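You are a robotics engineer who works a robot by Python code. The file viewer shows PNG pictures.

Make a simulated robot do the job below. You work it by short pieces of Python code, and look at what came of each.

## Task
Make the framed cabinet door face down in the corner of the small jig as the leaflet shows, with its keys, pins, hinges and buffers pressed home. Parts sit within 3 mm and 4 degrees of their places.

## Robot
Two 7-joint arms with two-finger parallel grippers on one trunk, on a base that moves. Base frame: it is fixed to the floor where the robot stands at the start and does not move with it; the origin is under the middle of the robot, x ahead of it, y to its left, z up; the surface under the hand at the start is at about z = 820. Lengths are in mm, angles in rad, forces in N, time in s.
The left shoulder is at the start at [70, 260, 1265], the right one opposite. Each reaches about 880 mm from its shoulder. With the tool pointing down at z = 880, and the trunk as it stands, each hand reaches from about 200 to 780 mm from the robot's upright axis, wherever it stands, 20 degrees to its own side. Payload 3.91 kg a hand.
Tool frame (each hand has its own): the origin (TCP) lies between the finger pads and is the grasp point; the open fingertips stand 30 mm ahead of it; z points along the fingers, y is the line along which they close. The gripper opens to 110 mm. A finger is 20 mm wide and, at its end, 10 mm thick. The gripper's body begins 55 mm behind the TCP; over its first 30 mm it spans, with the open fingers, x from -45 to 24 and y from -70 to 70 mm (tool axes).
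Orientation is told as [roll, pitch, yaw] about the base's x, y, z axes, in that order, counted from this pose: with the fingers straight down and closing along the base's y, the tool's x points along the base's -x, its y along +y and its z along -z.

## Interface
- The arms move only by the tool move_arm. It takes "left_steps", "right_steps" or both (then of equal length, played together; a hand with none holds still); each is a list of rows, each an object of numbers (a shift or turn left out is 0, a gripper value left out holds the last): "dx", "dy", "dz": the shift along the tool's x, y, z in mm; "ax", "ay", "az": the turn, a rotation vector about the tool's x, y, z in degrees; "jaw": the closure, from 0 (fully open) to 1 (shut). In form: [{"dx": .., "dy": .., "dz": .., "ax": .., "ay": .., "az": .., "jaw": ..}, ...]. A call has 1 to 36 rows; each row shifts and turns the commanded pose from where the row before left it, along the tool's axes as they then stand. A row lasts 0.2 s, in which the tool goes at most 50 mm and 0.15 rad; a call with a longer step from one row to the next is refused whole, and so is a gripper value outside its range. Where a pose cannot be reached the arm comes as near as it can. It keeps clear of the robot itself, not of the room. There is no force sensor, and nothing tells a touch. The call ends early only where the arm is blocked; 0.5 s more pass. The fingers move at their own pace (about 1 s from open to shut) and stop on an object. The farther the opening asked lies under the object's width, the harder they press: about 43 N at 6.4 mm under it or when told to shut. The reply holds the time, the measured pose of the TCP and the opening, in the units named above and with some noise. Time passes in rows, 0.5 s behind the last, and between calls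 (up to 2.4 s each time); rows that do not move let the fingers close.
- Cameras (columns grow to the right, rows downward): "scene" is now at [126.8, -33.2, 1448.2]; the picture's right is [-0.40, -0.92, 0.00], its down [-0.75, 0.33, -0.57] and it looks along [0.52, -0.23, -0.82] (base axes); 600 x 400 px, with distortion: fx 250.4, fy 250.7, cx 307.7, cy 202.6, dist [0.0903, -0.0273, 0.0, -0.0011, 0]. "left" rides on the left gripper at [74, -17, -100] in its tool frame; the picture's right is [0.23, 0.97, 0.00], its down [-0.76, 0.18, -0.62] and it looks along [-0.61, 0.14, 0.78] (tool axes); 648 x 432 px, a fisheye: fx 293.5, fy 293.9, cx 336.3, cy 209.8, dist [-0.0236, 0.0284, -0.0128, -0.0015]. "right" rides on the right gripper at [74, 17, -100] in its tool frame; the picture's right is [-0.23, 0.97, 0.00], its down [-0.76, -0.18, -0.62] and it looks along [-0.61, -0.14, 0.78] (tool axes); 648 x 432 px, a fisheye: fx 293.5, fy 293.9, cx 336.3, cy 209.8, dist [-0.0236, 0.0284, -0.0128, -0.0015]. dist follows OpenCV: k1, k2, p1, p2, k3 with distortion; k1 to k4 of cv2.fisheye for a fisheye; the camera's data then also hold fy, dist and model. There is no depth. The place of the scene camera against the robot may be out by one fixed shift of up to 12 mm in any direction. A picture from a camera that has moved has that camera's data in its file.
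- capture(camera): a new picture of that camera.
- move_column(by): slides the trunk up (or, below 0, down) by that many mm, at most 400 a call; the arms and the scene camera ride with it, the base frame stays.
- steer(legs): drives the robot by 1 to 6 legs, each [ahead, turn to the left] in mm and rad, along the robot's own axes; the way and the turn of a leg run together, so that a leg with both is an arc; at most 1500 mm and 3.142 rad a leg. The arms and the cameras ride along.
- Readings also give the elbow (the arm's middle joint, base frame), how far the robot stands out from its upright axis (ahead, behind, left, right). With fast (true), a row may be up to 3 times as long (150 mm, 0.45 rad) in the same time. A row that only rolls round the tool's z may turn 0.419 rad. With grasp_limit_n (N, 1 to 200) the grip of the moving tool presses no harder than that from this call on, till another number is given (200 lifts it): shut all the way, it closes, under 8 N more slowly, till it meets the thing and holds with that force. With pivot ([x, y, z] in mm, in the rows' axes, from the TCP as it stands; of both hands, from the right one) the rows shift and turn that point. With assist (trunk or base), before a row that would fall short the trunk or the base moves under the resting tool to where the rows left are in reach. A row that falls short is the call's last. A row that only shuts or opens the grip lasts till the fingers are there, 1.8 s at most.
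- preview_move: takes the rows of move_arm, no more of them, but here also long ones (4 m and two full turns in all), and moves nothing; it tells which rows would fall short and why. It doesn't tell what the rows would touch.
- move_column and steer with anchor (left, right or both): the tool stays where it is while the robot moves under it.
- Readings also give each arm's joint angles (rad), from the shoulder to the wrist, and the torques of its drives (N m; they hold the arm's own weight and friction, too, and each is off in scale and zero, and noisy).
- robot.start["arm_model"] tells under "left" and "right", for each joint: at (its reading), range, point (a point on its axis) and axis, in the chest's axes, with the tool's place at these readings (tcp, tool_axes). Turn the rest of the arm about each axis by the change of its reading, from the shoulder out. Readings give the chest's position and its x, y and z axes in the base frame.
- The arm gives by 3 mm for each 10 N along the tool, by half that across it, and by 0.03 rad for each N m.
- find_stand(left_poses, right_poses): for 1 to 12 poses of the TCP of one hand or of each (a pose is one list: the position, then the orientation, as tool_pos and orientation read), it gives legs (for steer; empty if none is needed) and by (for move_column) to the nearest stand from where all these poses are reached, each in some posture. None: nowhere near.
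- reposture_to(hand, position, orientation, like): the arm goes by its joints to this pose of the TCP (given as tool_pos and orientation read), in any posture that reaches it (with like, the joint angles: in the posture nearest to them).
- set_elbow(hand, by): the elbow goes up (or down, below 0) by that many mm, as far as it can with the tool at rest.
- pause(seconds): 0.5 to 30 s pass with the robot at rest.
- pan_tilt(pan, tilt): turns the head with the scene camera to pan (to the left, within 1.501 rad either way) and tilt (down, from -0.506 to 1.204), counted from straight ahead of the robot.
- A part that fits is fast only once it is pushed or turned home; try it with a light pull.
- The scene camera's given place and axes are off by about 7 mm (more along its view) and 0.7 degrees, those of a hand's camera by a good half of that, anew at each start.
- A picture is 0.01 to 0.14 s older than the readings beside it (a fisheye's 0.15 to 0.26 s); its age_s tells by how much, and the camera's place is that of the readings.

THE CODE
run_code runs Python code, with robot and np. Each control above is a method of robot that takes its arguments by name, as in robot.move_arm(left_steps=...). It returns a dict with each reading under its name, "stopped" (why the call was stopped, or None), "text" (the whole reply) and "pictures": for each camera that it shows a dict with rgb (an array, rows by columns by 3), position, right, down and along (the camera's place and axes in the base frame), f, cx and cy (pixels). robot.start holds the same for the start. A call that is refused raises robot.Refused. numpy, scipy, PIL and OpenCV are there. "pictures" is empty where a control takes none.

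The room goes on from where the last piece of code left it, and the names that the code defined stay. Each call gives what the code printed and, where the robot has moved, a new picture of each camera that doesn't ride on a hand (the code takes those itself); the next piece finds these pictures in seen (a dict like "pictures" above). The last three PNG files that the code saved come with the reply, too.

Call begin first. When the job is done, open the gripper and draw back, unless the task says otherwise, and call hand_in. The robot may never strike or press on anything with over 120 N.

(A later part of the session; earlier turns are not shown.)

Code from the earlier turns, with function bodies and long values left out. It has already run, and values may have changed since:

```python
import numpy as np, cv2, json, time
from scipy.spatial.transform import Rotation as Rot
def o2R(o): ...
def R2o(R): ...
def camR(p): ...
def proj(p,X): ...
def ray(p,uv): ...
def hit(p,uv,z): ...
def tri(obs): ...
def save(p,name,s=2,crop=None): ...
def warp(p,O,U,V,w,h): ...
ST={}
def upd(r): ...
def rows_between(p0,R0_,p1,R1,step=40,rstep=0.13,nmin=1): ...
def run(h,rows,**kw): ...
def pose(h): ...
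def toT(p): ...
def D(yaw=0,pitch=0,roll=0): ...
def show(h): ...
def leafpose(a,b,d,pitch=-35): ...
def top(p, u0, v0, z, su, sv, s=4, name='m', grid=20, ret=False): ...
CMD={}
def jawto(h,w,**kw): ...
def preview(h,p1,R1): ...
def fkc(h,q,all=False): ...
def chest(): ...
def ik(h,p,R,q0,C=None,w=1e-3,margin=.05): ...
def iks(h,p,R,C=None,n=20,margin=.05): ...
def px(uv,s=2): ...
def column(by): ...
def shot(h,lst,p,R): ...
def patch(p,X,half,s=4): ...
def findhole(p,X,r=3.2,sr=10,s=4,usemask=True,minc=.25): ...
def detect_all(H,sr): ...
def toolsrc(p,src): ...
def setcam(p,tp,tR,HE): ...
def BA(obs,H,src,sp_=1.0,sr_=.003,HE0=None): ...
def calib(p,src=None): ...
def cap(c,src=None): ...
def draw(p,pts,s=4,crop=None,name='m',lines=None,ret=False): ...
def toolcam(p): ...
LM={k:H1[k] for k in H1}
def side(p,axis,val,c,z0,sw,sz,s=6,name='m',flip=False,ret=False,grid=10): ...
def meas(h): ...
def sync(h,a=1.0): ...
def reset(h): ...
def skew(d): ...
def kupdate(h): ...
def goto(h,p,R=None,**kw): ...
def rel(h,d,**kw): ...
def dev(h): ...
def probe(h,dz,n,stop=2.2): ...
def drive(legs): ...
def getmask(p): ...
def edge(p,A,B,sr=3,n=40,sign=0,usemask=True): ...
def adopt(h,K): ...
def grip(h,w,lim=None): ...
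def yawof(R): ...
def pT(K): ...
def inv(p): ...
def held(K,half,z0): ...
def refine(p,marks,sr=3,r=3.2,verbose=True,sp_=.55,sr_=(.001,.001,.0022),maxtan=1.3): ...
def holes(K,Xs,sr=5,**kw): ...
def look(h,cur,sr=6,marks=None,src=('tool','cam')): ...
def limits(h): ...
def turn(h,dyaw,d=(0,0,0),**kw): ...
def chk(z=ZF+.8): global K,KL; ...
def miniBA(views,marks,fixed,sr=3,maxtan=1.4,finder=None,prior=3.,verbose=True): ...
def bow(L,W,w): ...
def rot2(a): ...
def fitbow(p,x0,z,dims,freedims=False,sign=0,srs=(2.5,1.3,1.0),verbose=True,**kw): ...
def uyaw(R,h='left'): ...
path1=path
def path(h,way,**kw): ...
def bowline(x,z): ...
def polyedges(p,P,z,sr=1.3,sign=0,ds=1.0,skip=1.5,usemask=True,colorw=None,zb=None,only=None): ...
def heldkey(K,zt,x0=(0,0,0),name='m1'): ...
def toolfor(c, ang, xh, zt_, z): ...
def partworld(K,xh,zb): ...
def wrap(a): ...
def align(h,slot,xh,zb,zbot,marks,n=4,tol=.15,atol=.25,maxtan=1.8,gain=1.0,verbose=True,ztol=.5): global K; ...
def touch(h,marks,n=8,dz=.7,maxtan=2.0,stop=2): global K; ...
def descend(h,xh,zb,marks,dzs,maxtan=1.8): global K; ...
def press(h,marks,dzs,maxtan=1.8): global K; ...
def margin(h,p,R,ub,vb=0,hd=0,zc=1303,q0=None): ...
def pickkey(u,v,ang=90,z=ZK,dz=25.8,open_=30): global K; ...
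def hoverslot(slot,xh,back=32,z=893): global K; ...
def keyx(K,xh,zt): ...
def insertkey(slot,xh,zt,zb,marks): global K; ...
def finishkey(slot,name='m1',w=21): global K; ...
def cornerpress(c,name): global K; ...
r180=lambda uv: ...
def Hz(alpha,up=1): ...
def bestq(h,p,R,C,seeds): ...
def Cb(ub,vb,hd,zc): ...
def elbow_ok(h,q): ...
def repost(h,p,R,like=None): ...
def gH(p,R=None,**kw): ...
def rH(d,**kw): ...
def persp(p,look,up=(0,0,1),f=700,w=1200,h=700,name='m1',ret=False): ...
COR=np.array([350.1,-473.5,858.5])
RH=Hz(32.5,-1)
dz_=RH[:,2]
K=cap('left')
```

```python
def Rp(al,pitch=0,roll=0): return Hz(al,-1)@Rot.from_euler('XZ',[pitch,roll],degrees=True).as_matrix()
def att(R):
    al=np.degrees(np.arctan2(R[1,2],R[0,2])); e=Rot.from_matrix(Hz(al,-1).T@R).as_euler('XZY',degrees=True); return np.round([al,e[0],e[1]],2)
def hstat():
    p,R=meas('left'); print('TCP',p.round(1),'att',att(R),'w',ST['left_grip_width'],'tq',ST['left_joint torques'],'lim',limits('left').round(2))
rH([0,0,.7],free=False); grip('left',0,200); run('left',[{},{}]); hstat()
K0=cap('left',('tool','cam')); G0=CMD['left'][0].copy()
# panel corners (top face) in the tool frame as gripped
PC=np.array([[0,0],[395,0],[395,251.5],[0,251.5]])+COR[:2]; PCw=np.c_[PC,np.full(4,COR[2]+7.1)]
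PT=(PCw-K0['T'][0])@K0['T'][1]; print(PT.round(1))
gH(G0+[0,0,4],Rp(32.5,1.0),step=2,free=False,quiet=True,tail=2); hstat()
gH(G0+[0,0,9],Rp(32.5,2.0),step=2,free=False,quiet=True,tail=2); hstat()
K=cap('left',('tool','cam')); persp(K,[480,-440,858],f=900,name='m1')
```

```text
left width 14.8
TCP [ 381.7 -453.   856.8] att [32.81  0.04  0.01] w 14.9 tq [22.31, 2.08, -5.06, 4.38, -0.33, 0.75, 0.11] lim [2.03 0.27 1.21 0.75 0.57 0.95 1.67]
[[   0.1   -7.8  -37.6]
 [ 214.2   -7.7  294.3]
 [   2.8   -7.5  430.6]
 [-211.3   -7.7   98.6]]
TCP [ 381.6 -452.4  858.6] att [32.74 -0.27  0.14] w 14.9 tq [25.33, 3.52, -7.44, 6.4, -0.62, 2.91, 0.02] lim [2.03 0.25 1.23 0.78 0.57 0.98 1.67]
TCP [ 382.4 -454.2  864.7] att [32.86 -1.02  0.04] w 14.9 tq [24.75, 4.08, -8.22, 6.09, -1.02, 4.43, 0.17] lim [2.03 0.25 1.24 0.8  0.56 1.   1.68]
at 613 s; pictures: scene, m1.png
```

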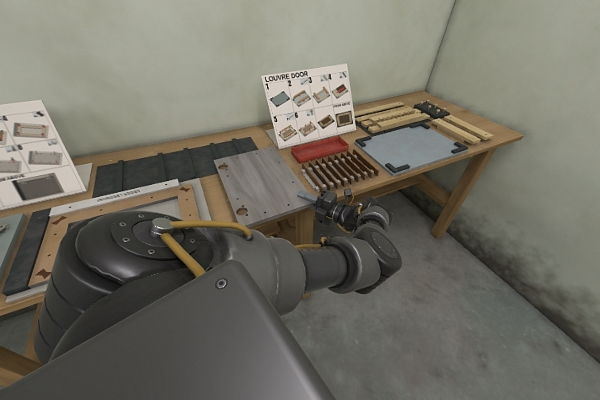

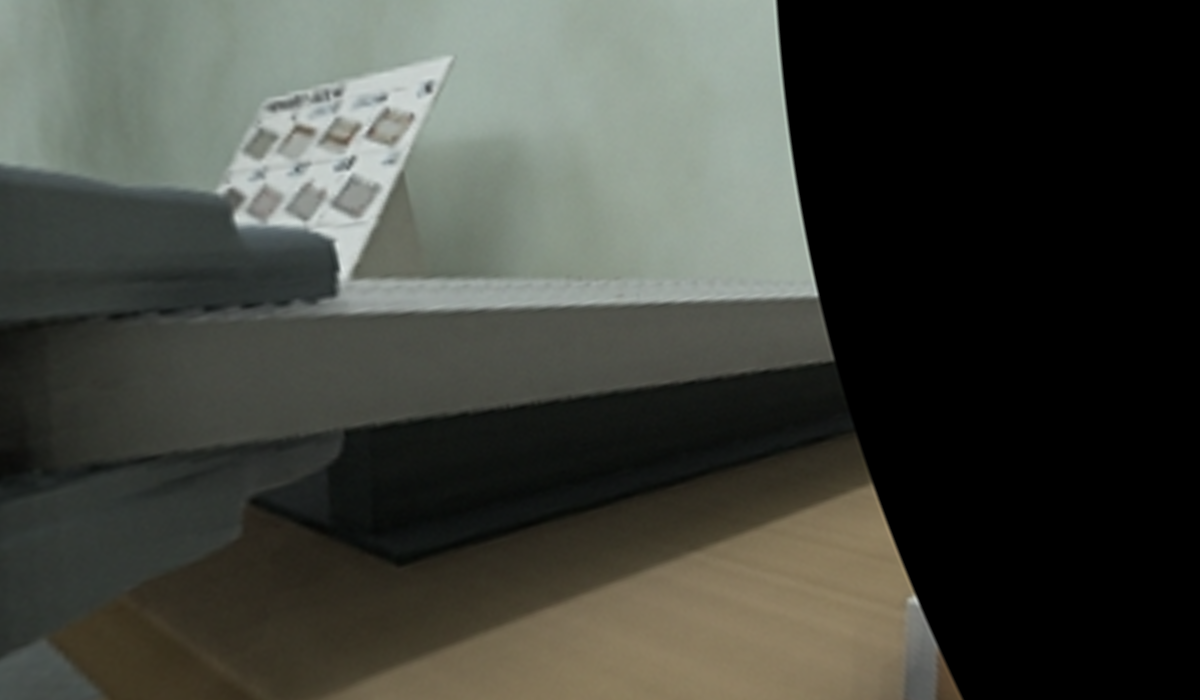

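```python
gH(G0+[0,0,15],Rp(32.5,3.2),step=2,free=False,quiet=True,tail=2); hstat()
gH(G0+[0,0,35],Rp(32.5,3.6),step=4,free=False,quiet=True,tail=2); hstat()
K=cap('left',('tool','cam'))
def panel_overlay(K,name='m1'):
    tc=toolcam(K); top_=np.r_[PT,PT[:1]]; bot=top_+[0,14.2,0]
    draw(tc,[],4,(230,0,480,250),name,[top_,bot[:2]])
panel_overlay(K); save(cap('scene'),'s',4,(180,110,420,270))
```

```text
TCP [ 382.5 -455.2  868. ] att [32.36 -0.54  0.3 ] w 14.9 tq [25.57, 4.47, -9.33, 8.04, -1.12, 5.33, 0.06] lim [2.04 0.24 1.27 0.82 0.55 1.02 1.69]
TCP [ 380.2 -452.7  892.2] att [32.57  3.07  0.04] w 14.9 tq [25.6, 4.99, -9.22, 7.78, -1.11, 5.21, 0.16] lim [2.06 0.21 1.34 0.9  0.53 1.02 1.71]
at 617 s; pictures: scene, m1.png, s.png
```

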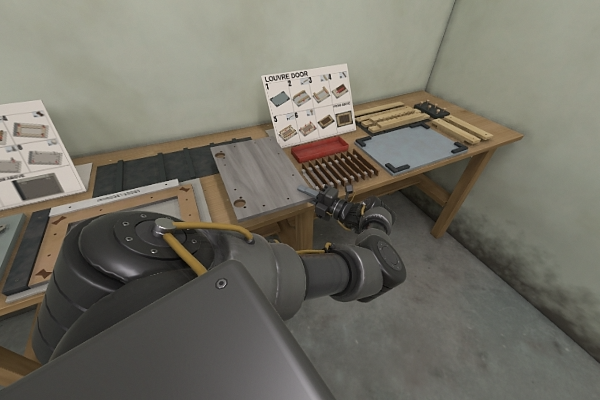

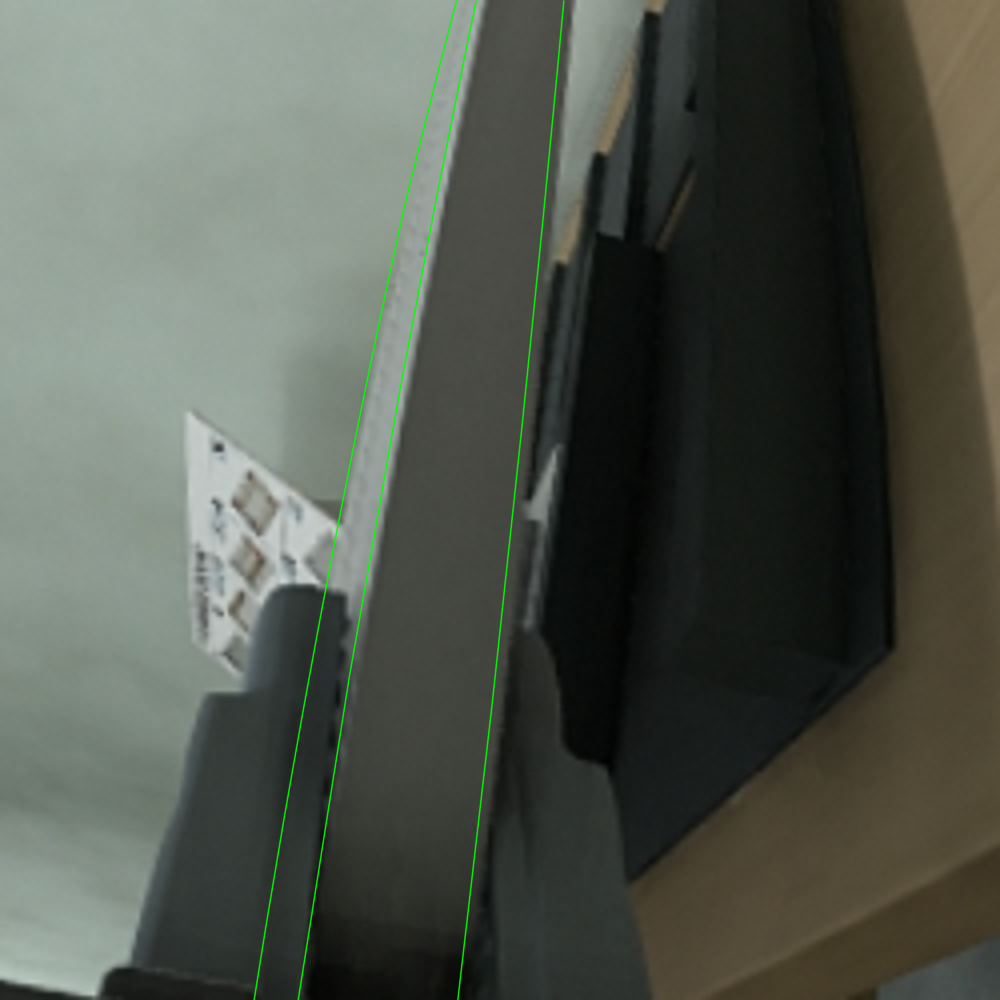

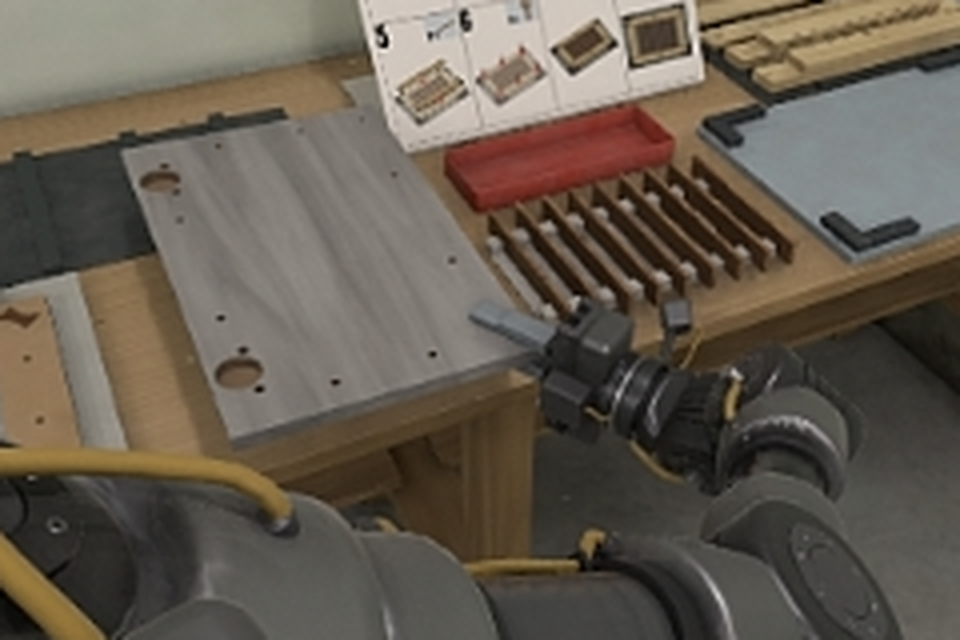

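```python
column(70); hstat()
C0=chest(); hd0=np.degrees(Rot.from_matrix(C0[1]).as_euler('xyz'))[2]; print(C0[0],hd0)
def simulate(q,segs,C0,hd0):
    p,R=meas('left'); al=att(R)[0]; hd=hd0
    for s in segs:
        if s[0]=='base':
            Rz=Rot.from_euler('z',s[1],degrees=True).as_matrix(); p=C0[0]+Rz@(p-C0[0]); al+=s[1]; hd+=s[1]; print('base ->',p.round(),round(al),round(hd)); continue
        p1=np.array(s[1],float) if s[1] is not None else p; mm=9
        for t in np.linspace(0,1,9)[1:]:
            pp=p+(p1-p)*t; a=al+(s[2]-al)*t
            q,e=ik('left',pp,Rp(a,2),q,Cb(C0[0][0],C0[0][1],hd,C0[0][2]),margin=.12,w=.01)
            cs=pp+PT@Rp(a,2).T
            if e>1: print('  fail',t,e.round(1))
        p=p1;al=s[2]; print('arm ->',p.round(),al,q.round(2),'corners',cs[1:,:2].round().tolist())
simulate(np.array(ST['left_joint angles']),[('base',20),('arm',[400,-200,960],10),('arm',[380,-170,960],-30),('base',20),('arm',[360,100,960],-45),('arm',[350,235,960],-57.6),('arm',[360,238,920],-57.6)],C0,hd0)
```

```text
chest [-287.   -96.  1308.1]
TCP [ 379.8 -452.6  962.3] att [32.71  3.5  -0.13] w 14.9 tq [26.17, 4.28, -9.47, 7.83, -1.42, 4.89, 0.08] lim [2.05 0.2  1.3  0.92 0.61 1.   1.77]
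[-287.01365725  -95.98406404 1308.1       ] -76.87154262807654
base -> [ 462. -203.  962.] 53 -57
arm -> [ 400. -200.  960.] 10 [ 0.13 -0.27  0.45  1.75  0.69  0.09  1.23] corners [[727.0, -360.0], [824.0, -128.0], [460.0, 25.0]]
arm -> [ 380. -170.  960.] -30 [-0.34  0.11  0.43  1.97  0.1  -0.11  1.79] corners [[527.0, -502.0], [751.0, -387.0], [571.0, -36.0]]
base -> [365.  63. 960.] -10 -37
arm -> [360. 100. 960.] -45 [-0.55  0.55  0.51  1.74 -0.29  0.41  2.19] corners [[416.0, -259.0], [662.0, -206.0], [579.0, 180.0]]
arm -> [350. 235. 960.] -57.6 [-0.71  0.8   0.6   1.32 -0.41  1.01  2.23] corners [[327.0, -128.0], [578.0, -130.0], [581.0, 265.0]]
arm -> [360. 238. 920.] -57.6 [-0.59  0.83  0.44  1.13 -0.39  1.11  2.16] corners [[337.0, -125.0], [588.0, -127.0], [591.0, 268.0]]
at 618 s; pictures: scene
```

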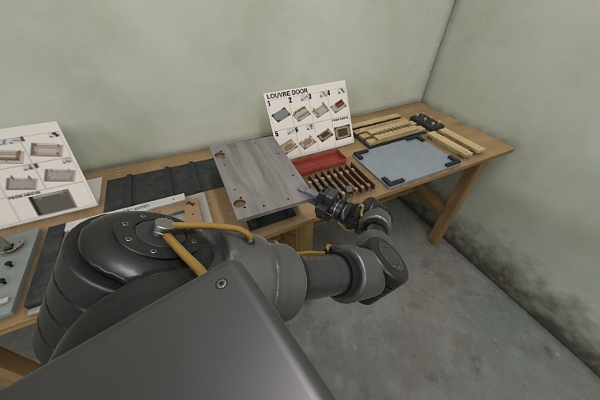

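```python
drive([[0,np.radians(20)]]); hstat()
reset('left'); w=[([400,-200,962],Rp(10,2.5)),([380,-170,962],Rp(-30,2.5))]
path1('left',w,step=15,rstep=.06,dry=True)
path1('left',w,step=15,rstep=.06,quiet=True,tail=1); hstat()
K=cap('left',('tool','cam')); panel_overlay(K)
upd(robot.pan_tilt(pan=0.8,tilt=0.7))
```

```text
chest [-286.9  -95.8 1308.2] [ -0.06   0.06 -56.74] 
TCP [ 461.9 -200.7  963.1] att [52.83  3.36 -0.27] w 14.9 tq [24.73, 4.41, -9.48, 7.48, -1.58, 5.01, 0.16] lim [2.05 0.2  1.3  0.92 0.61 1.01 1.77]
25 every row is in reach
TCP [ 381.  -171.9  957.1] att [-29.93   1.25   2.34] w 14.9 tq [8.6, 10.96, 7.22, 15.25, 2.09, 4.13, 0.05] lim [0.76 0.67 2.33 0.55 1.13 1.87 1.18]
at 629 s; pictures: scene, m1.png
```

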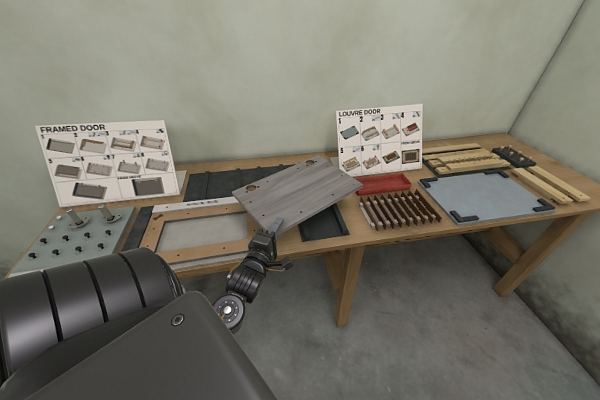

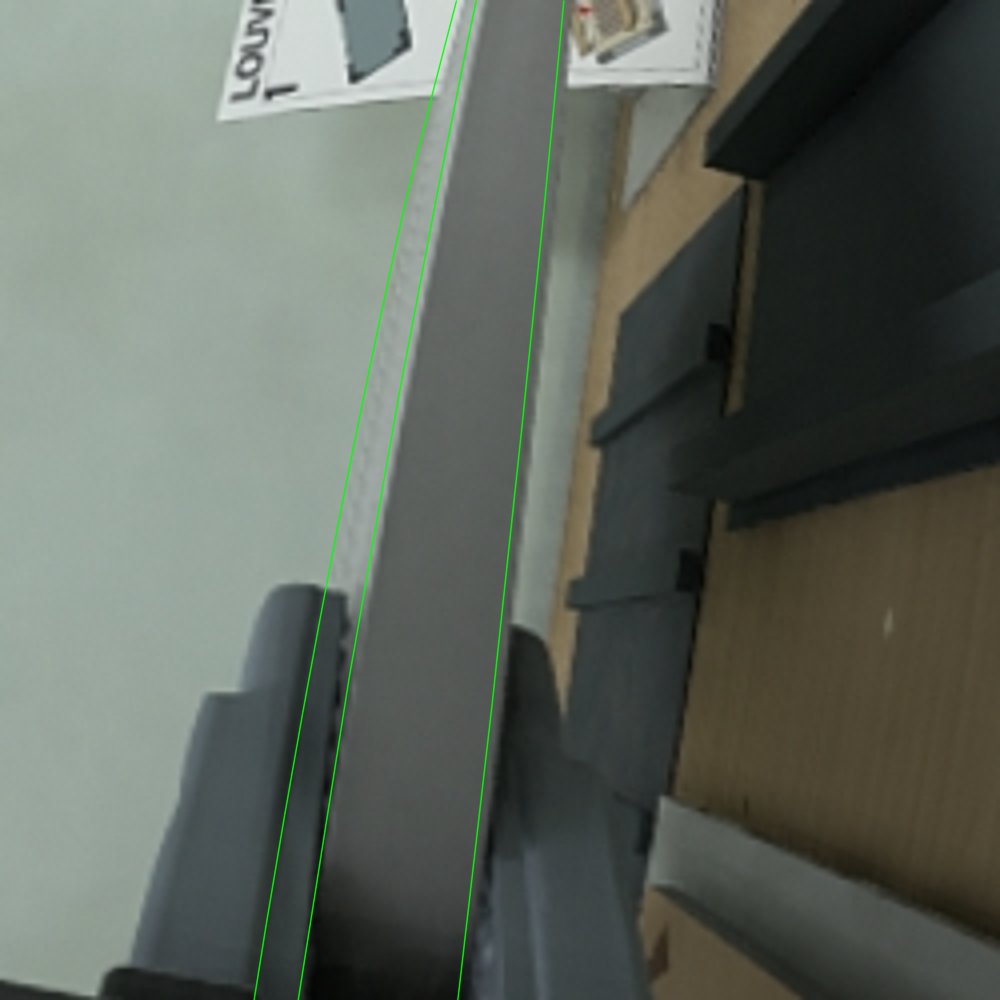

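```python
reset('left'); gH([380,-170,962],Rp(-30,2.0),step=5,rstep=.02,quiet=True,tail=1,free=False); hstat()
drive([[0,np.radians(20)]]); hstat()
reset('left'); w=[([360,100,962],Rp(-45,2.))]
path1('left',w,step=15,rstep=.06,dry=True)
path1('left',w,step=15,rstep=.06,quiet=True,tail=1,free=False); hstat()
reset('left'); w=[([358,236,950],Rp(-57.5,1.5))]
path1('left',w,step=15,rstep=.06,dry=True)
path1('left',w,step=15,rstep=.06,quiet=True,tail=2,free=False); hstat()
K=cap('left',('tool','cam')); panel_overlay(K)
upd(robot.pan_tilt(pan=0.8,tilt=0.7))
```

```text
TCP [ 380.9 -169.7  963.6] att [-30.25   2.13  -0.33] w 14.9 tq [9.04, 10.36, 6.66, 14.52, 2.13, 4.97, 0.08] lim [0.75 0.69 2.35 0.54 1.11 1.88 1.12]
chest [-286.8  -96.6 1309.5] [ -0.04   0.07 -36.64] 
TCP [365.4  64.3 962.5] att [-10.     2.56  -1.2 ] w 14.9 tq [7.24, 10.58, 7.34, 13.78, 1.88, 5.12, 0.13] lim [0.75 0.68 2.35 0.55 1.11 1.89 1.11]
11 every row is in reach
TCP [359.  100.5 959.6] att [-44.8    1.83   0.43] w 14.9 tq [6.66, 14.41, 11.38, 11.26, 4.45, 3.71, 0.08] lim [0.52 1.09 2.24 0.76 1.45 1.59 0.69]
10 every row is in reach
TCP [358.6 235.1 949.1] att [-57.84   1.9   -0.29] w 14.9 tq [3.58, 19.37, 11.87, 5.91, 3.16, 3.6, 0.06] lim [0.44 1.27 2.15 1.24 1.37 0.96 0.59]
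at 640 s; pictures: scene, m1.png
```

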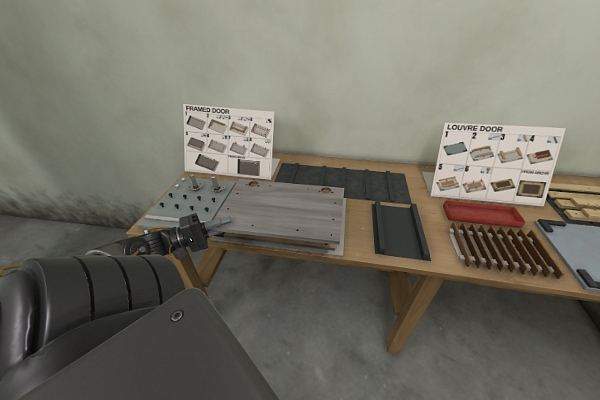

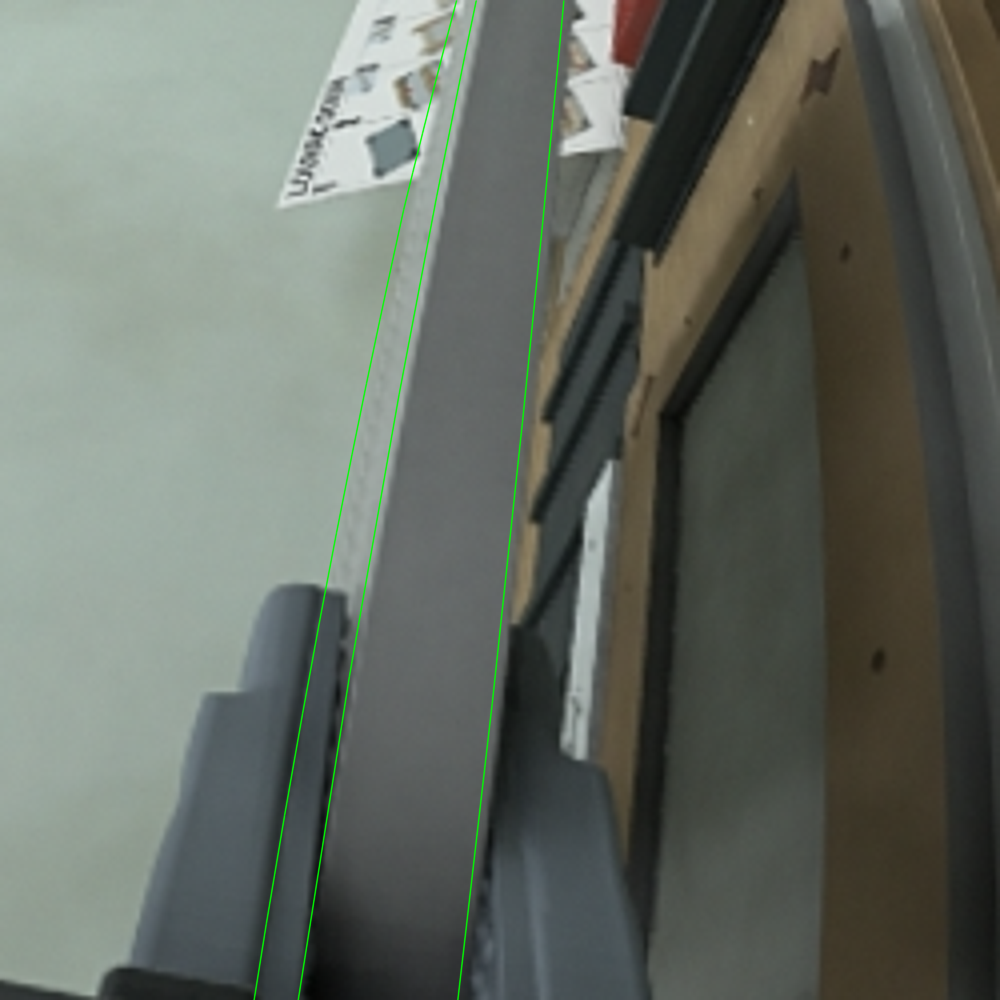

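```python
def panel_now(marks=('N0','N1','R0','R1','H0','H1'),sag=.45):
    global K
    K=cap('left',('tool','cam')); K=refine(K,{k:LM[k] for k in marks},maxtan=6,sr=8,sp_=2.,sr_=(.003,.003,.006))
    tp,tR=K['T']; Pb=PT.copy(); Pb[:,1]=7.2+np.radians(sag)*Pb[:,2]; W=tp+Pb@tR.T; print('bottom corners',W.round(1).tolist(),att(tR)); return W
W=panel_now()
column(-50); reset('left')
gH([358.5,237,866],Rp(-57.3,1.0),step=6,rstep=.01,quiet=True,tail=2,free=False); hstat()
W=panel_now(); persp(K,[420,120,845],f=800,name='m1')
S=cap('scene'); draw(S,[],5,(190,140,400,280),'m2',[np.r_[W,W[:1]]+[0,0,14.2],[[664.3,276.3,846.3],[412,276.3,846.3]]])
```

```text
refine ['N0'] [0.72 0.55 0.59] [ 0.  -0.3  1. ] res 0.0
bottom corners [[339.4, 267.4, 941.5], [335.0, -127.5, 950.5], [586.5, -130.2, 952.8], [590.8, 264.6, 943.8]] [-57.81   1.82  -0.26]
chest [-285.8  -97.8 1255.9]
TCP [356.8 236.5 867.2] att [-57.31   1.51  -0.16] w 14.9 tq [4.36, 19.07, 12.27, 6.0, 3.3, 2.84, 0.21] lim [0.5  1.3  2.35 1.14 1.3  0.92 0.46]
no marks
bottom corners [[336.4, 268.0, 859.4], [335.6, -127.0, 866.1], [587.1, -127.5, 868.0], [587.9, 267.4, 861.3]] [-57.31   1.51  -0.16]
at 643 s; pictures: scene, m1.png, m2.png
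```

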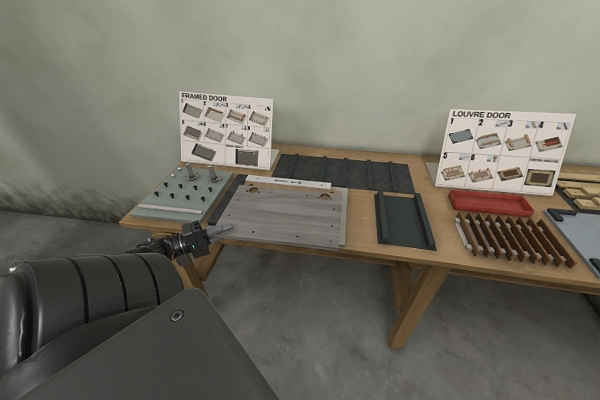

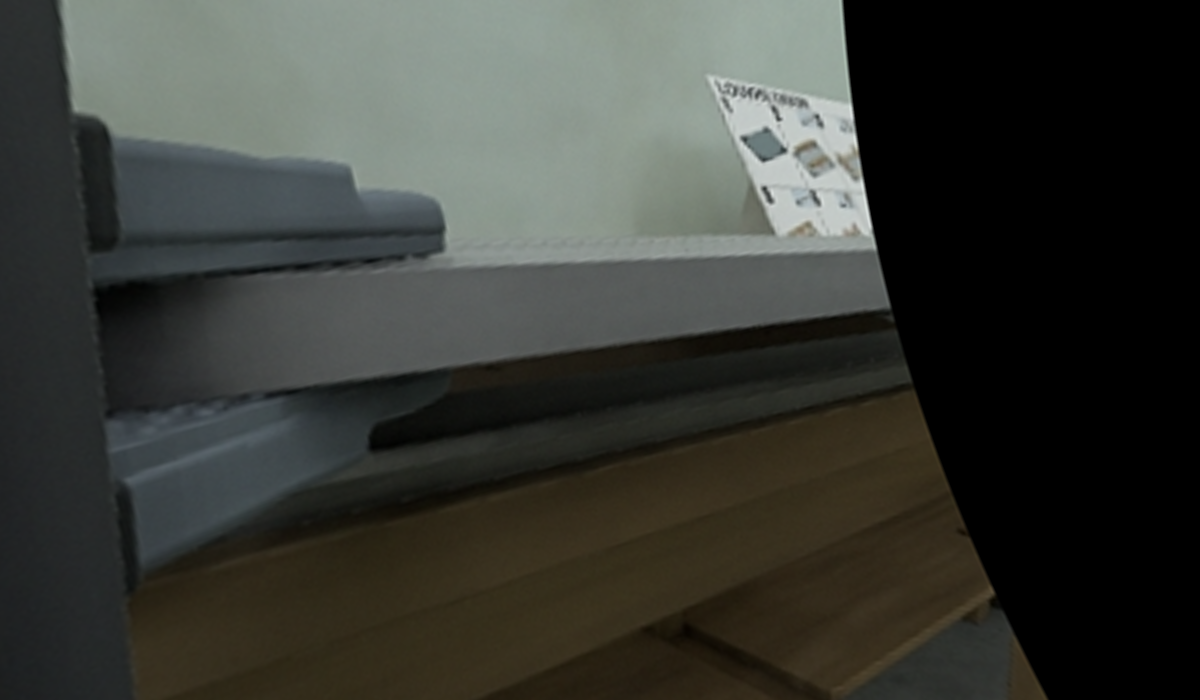

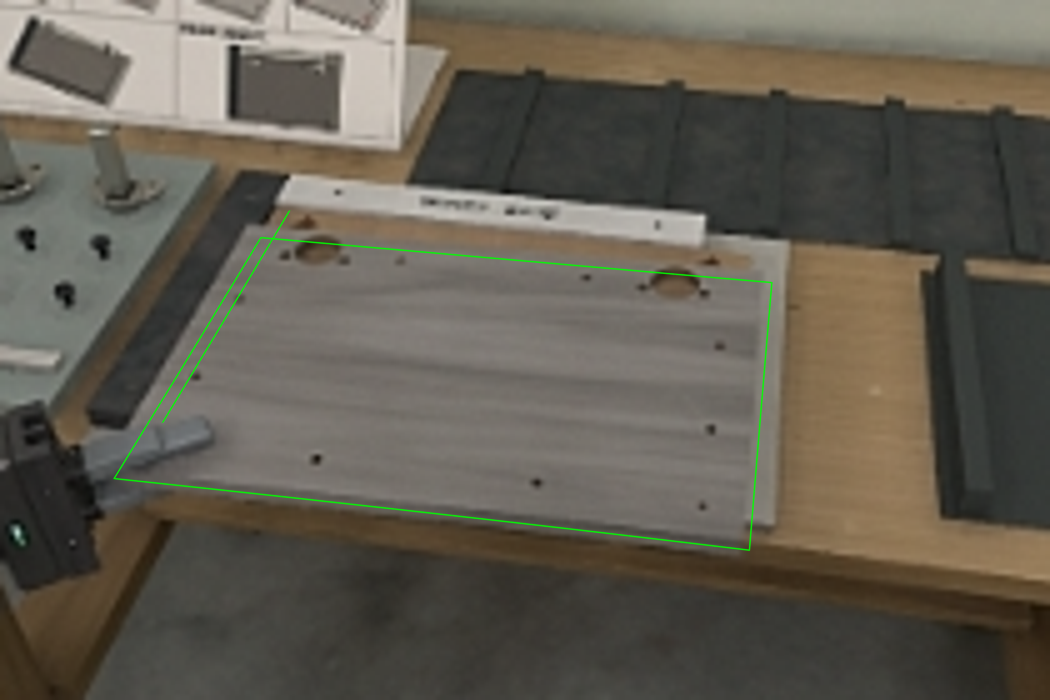

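```python
gH([360,238,856],Rp(-57.3,0.2),step=3,rstep=.006,quiet=True,tail=2,free=False); hstat(); W=panel_now(())
for i in range(6):
    rH([0,0,-1.8],quiet=True,tail=2,free=False); hstat()
W=panel_now(()); persp(K,[420,120,845],f=800,name='m1')
```

```text
TCP [360.1 238.3 856.9] att [-57.48   0.48  -0.23] w 14.9 tq [4.67, 20.44, 10.58, 5.48, 3.21, 3.13, 0.16] lim [0.53 1.3  2.38 1.1  1.32 0.9  0.47]
no marks
bottom corners [[339.8, 269.9, 849.7], [337.8, -125.1, 850.7], [589.3, -126.4, 849.9], [591.3, 268.6, 848.9]] [-57.48   0.48  -0.23]
TCP [360.8 237.1 854.7] att [-57.39   0.46  -0.24] w 14.9 tq [3.8, 19.58, 11.9, 5.86, 3.29, 2.98, 0.15] lim [0.54 1.3  2.39 1.09 1.32 0.9  0.47]
TCP [360.7 237.8 852.9] att [-57.45   0.45  -0.19] w 14.9 tq [4.67, 19.21, 11.47, 5.89, 3.1, 3.13, 0.01] lim [0.55 1.3  2.39 1.08 1.32 0.89 0.48]
TCP [360.  238.9 850.2] att [-57.39   0.52  -0.2 ] w 14.9 tq [4.79, 19.95, 10.82, 6.23, 3.16, 3.05, 0.12] lim [0.55 1.3  2.4  1.07 1.32 0.89 0.48]
TCP [360.2 238.2 849. ] att [-57.44   0.47  -0.24] w 14.9 tq [4.23, 19.85, 11.29, 5.88, 3.29, 3.12, 0.1] lim [0.56 1.3  2.4  1.07 1.32 0.89 0.48]
TCP [359.9 237.7 846.9] att [-57.41   0.45  -0.17] w 14.9 tq [4.77, 20.11, 11.6, 6.11, 3.16, 3.18, 0.17] lim [0.56 1.29 2.4  1.06 1.32 0.88 0.48]
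TCP [360.5 237.  846.9] att [-57.36   0.72   0.26] w 14.8 tq [4.11, 17.94, 9.36, 5.05, 2.3, 2.68, 0.36] lim [0.57 1.29 2.41 1.05 1.32 0.88 0.49]
no marks
bottom corners [[340.2, 268.6, 839.5], [339.1, -126.4, 840.1], [590.6, -127.1, 841.7], [591.7, 267.9, 841.1]] [-57.36   0.72   0.26]
at 649 s; pictures: scene, m1.png
```

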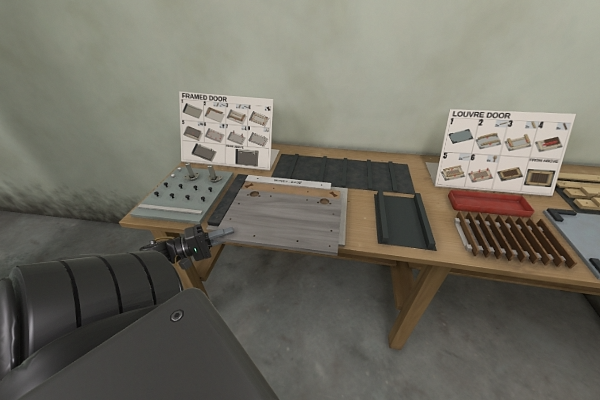

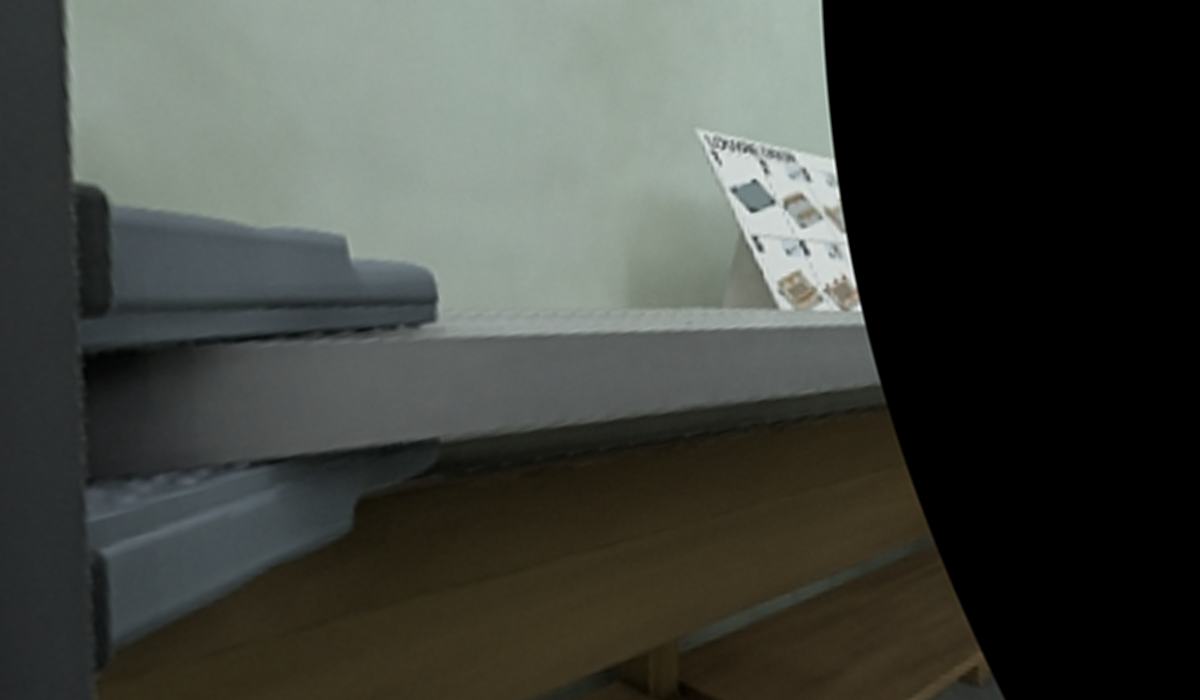

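```python
p0,Rc=CMD['left']
gH(p0+[0,0,-.5],Rp(-57.3,-.9),step=3,rstep=.006,quiet=True,tail=2,free=False); hstat()
grip('left',28,200); run('left',[{},{},{}]); hstat()
K=cap('left',('tool','cam')); persp(K,[400,180,845],f=800,name='m1')
```

```text
TCP [359.7 237.1 847. ] att [-57.23   0.45   0.03] w 14.8 tq [1.9, 17.02, 8.88, 5.38, 2.06, 2.6, 0.26] lim [0.56 1.29 2.4  1.06 1.32 0.89 0.49]
left width 28.1
TCP [360.1 237.  845.7] att [-57.28  -0.7   -0.12] w 28.1 tq [0.38, 18.03, 7.08, 2.39, 1.35, 0.71, 0.05] lim [0.56 1.3  2.41 1.07 1.33 0.9  0.49]
at 653 s; pictures: scene, m1.png
```

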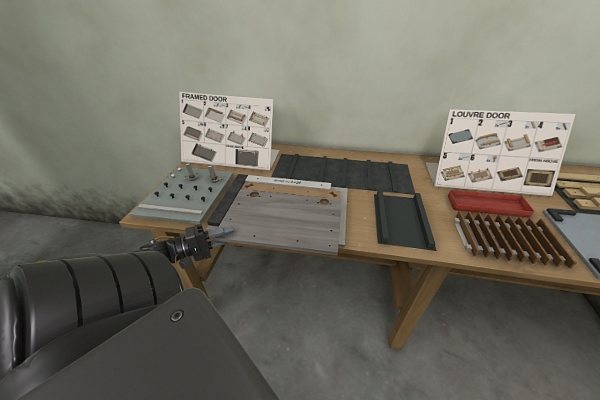

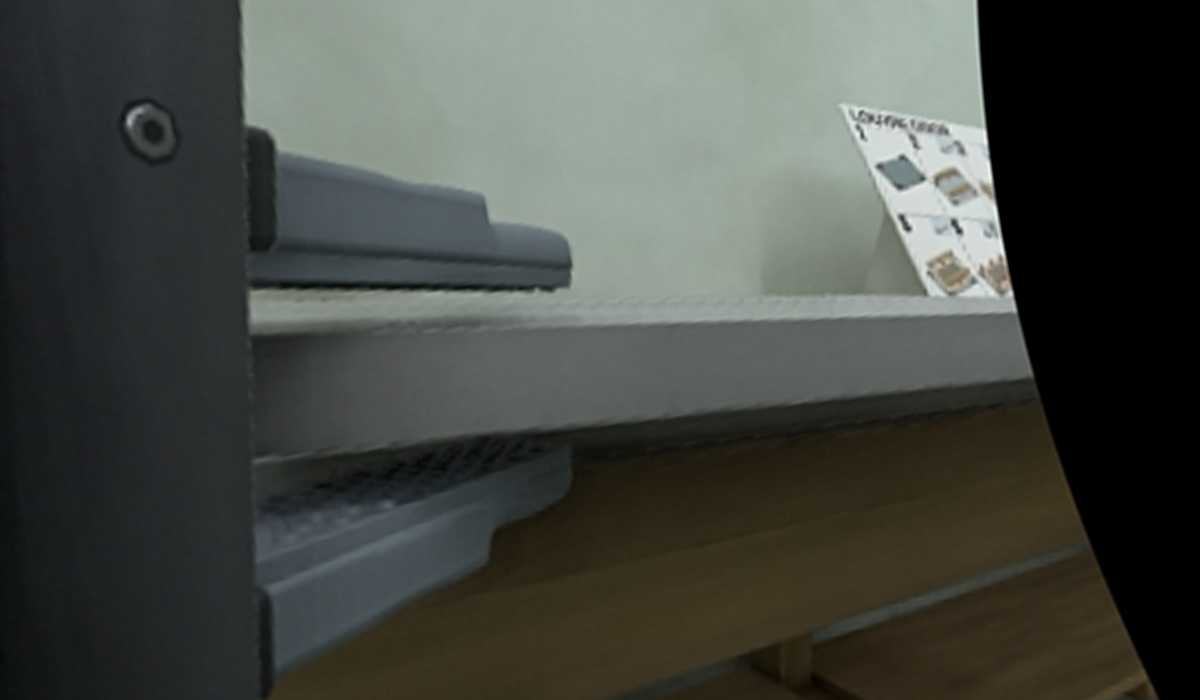

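```python
reset('left'); gH([360,237,846.8],Rp(-57.3,0),free=False,quiet=True)
gH([275,265,847],Rp(-57.3,0),step=12,free=False,quiet=True); hstat()
column(130); hstat()
C=chest(); tgt=np.array([150,130,1050.]); 
qn=np.array([1.7,.7,-2.0,1.9,-1.2,0,0.]); hd=np.degrees(Rot.from_matrix(C[1]).as_euler('xyz'))[2]; print(C[0],hd)
m,q=bestq('left',tgt,D(-180+hd),C,[qn]); print(m,q.round(2))
repost('left',tgt,D(-180+hd),q); show('left'); show('right')
```

```text
TCP [274.8 264.9 849. ] att [-57.13  -0.1    0.16] w 28.1 tq [-3.25, 12.79, 7.06, 2.09, 1.19, 0.78, 0.15] lim [0.3  1.2  2.28 1.22 1.27 0.86 0.53]
chest [-288.6  -97.4 1384.3]
TCP [276.  264.7 977.2] att [-57.17  -0.04   0.19] w 28.1 tq [-4.1, 13.77, 6.89, 2.58, 1.29, 0.66, 0.08] lim [0.3  1.21 2.31 1.22 1.22 0.86 0.49]
[-288.62518114  -97.35992405 1384.3       ] -36.63787343529454
Traceback (most recent call last):
  File "code102", line 7, in <module>
    m,q=bestq('left',tgt,D(-180+hd),C,[qn]); print(m,q.round(2))
                                                     ^^^^^^^
AttributeError: 'NoneType' object has no attribute 'round'
at 657 s; pictures: scene
```

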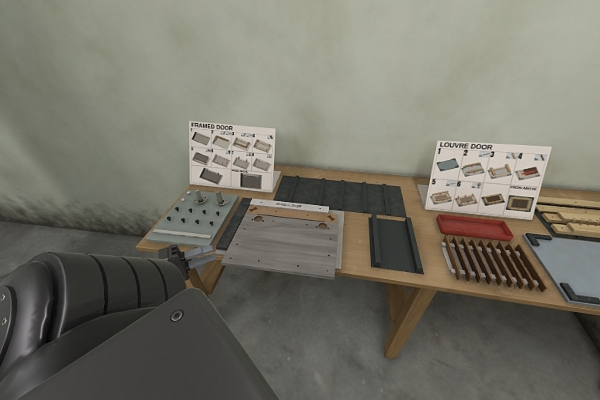

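```python
tgt=C[0]*[1,1,0]+C[1]@np.array([380,330,0])+[0,0,1050]
m,q=bestq('left',tgt,D(-180+hd),C,[qn]); print(tgt,m,q.round(2))
repost('left',tgt,D(-180+hd),q); show('left'); show('right')
C=chest(); hd=np.degrees(Rot.from_matrix(C[1]).as_euler('xyz'))[2]
d=np.array([70,30])-C[0][:2]; a=np.degrees(np.arctan2(d[1],d[0])); print(d,a)
drive([[0,np.radians(a-hd)],[float(np.linalg.norm(d)),0],[0,np.radians(-a)]]); show('left'); show('right')
upd(robot.pan_tilt(pan=0.1,tilt=0.95))
```

```text
[ 213.20121356  -59.32910938 1049.82      ] 0.15 [ 1.69  0.9  -2.06  2.27 -1.22 -0.19 -0.25]

left [ 213.   -59.7 1049.5] [ -0.06  -0.11 143.18] w 28.1 q [1.691, 0.915, -2.014, 2.29, -1.26, -0.168, -0.241] t 662.7
right [ -57.6 -572.4 1076.7] [ -0.29  -0.06 154.87] w 109.9 q [1.752, 0.602, -1.988, 2.002, -1.222, 0.01, -0.403] t 662.7
[357.95730011 127.42265299] 19.59428817465999
chest [  71.5   33.8 1374.8] [-0.01  0.02  0.42] 
left [ 449.2  366.2 1050.4] [   0.     -0.11 -179.69] w 28.1 q [1.689, 0.915, -2.011, 2.288, -1.26, -0.168, -0.241] t 669.4
right [ 545.  -207.2 1076.2] [  -0.06   -0.11 -167.94] w 109.9 q [1.752, 0.604, -1.986, 2.0, -1.223, 0.01, -0.405] t 669.4
at 671 s; pictures: scene
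```

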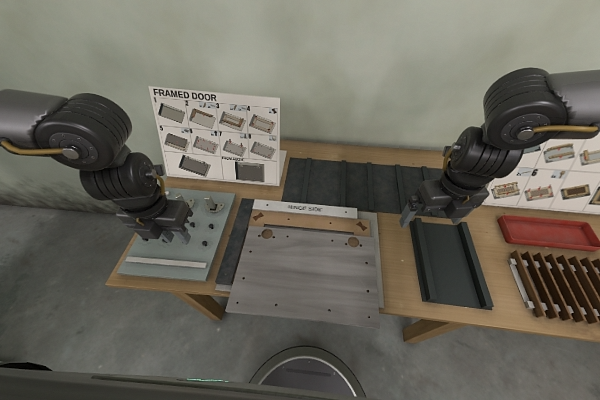

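```python
column(-45)
ZP=854.5
goto('left',[590,100,1020],D(-180),jaw=110,tail=2)
K=refine(cap('left'),{k:LM[k] for k in('f0','f1','g0')},sr=4,sp_=1)
holes(K,[LM['H0'],LM['H1']])
def panelholes(c):  # c: centre
    return {'h0':[100.2,70],'h1':[100.2,-70],'l0':[40,172.2],'l1':[-40,172.2],'r0':[40,-172.2],'r1':[-40,-172.2],'n0':[-100.2,70],'n1':[-100.2,-70]}
PH=panelholes(0)
o=holes(K,[[465+v[0],71+v[1],ZP] for v in PH.values()],sr=7)
top(K,530,80,ZP,400,470,2.8,'m1',20)
```

```text
chest [  71.2   34.1 1332.5]
refine ['f1'] [ 0.36  0.06 -0.01] [ 0.  -0.1  0.3] res 0.01
[[638.12, 148.68], [638.39, 8.91]]
[[566.61, 140.96], [567.31, 0.75], None, None, [506.98, -102.29], None, None, None]
at 675 s; pictures: scene, m1.png
```

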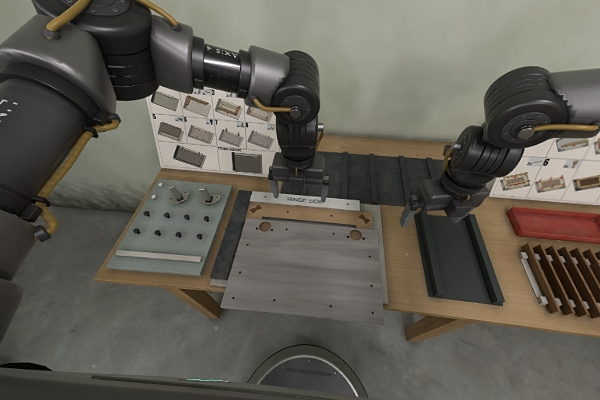

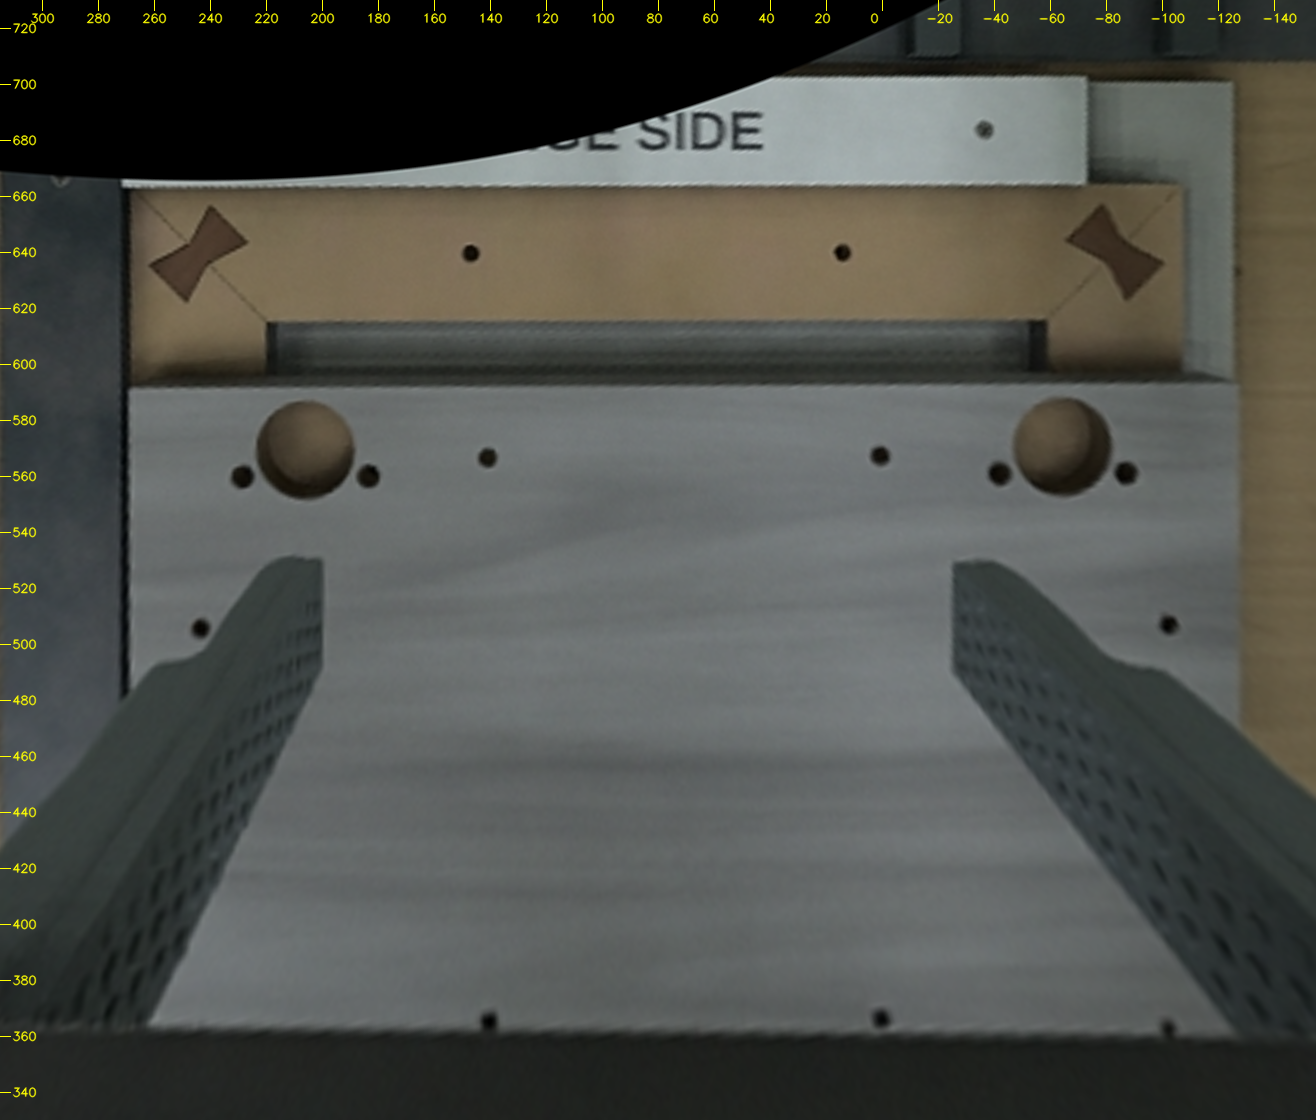

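```python
FM={k:LM[k] for k in('f0','f1','g0')}
w=[([420,72,980],D(-180)),([322,71,920],D(-180)),([322,71,873.5],D(-180),15)]
path('left',w,dry=True); path('left',w,tail=1); show('left')
goto('left',[331,71,873.5],D(-180),step=3,free=False)
goto('left',[397,78,873.5],D(-180),step=6,free=False,tail=1); print(dev('left'),ST['left_joint torques'])
rel('left',[-5,0,0],free=False); rel('left',[0,0,40],free=False)
goto('left',[640,90,1010],D(-180),tail=2)
K=refine(cap('left'),FM,sr=4,sp_=1)
o=holes(K,[[532+v[0],78+v[1],ZP] for v in PH.values()],sr=7)
top(K,580,80,ZP,260,470,3,'m1',20)
```

```text
12 every row is in reach
left [322.4  70.3 872.2] [ -0.23  -0.17 179.85] w 109.7 q [1.309, -0.155, -2.166, 2.096, -1.211, -0.492, 0.66] t 678.1
(array([-1.33,  0.76, -0.33]), array([ 0.09,  0.25, -0.29])) [19.38, -0.58, 6.42, 0.66, -0.42, -0.7, 0.25]
refine ['f0', 'f1', 'g0'] [-0.35 -0.37  0.34] [-0.2  0.  -1.3] res 0.11
[[632.4, 143.4], [631.38, 3.34], [572.84, 246.14], None, [570.12, -98.61], None, None, None]
at 686 s; pictures: scene, m1.png
```

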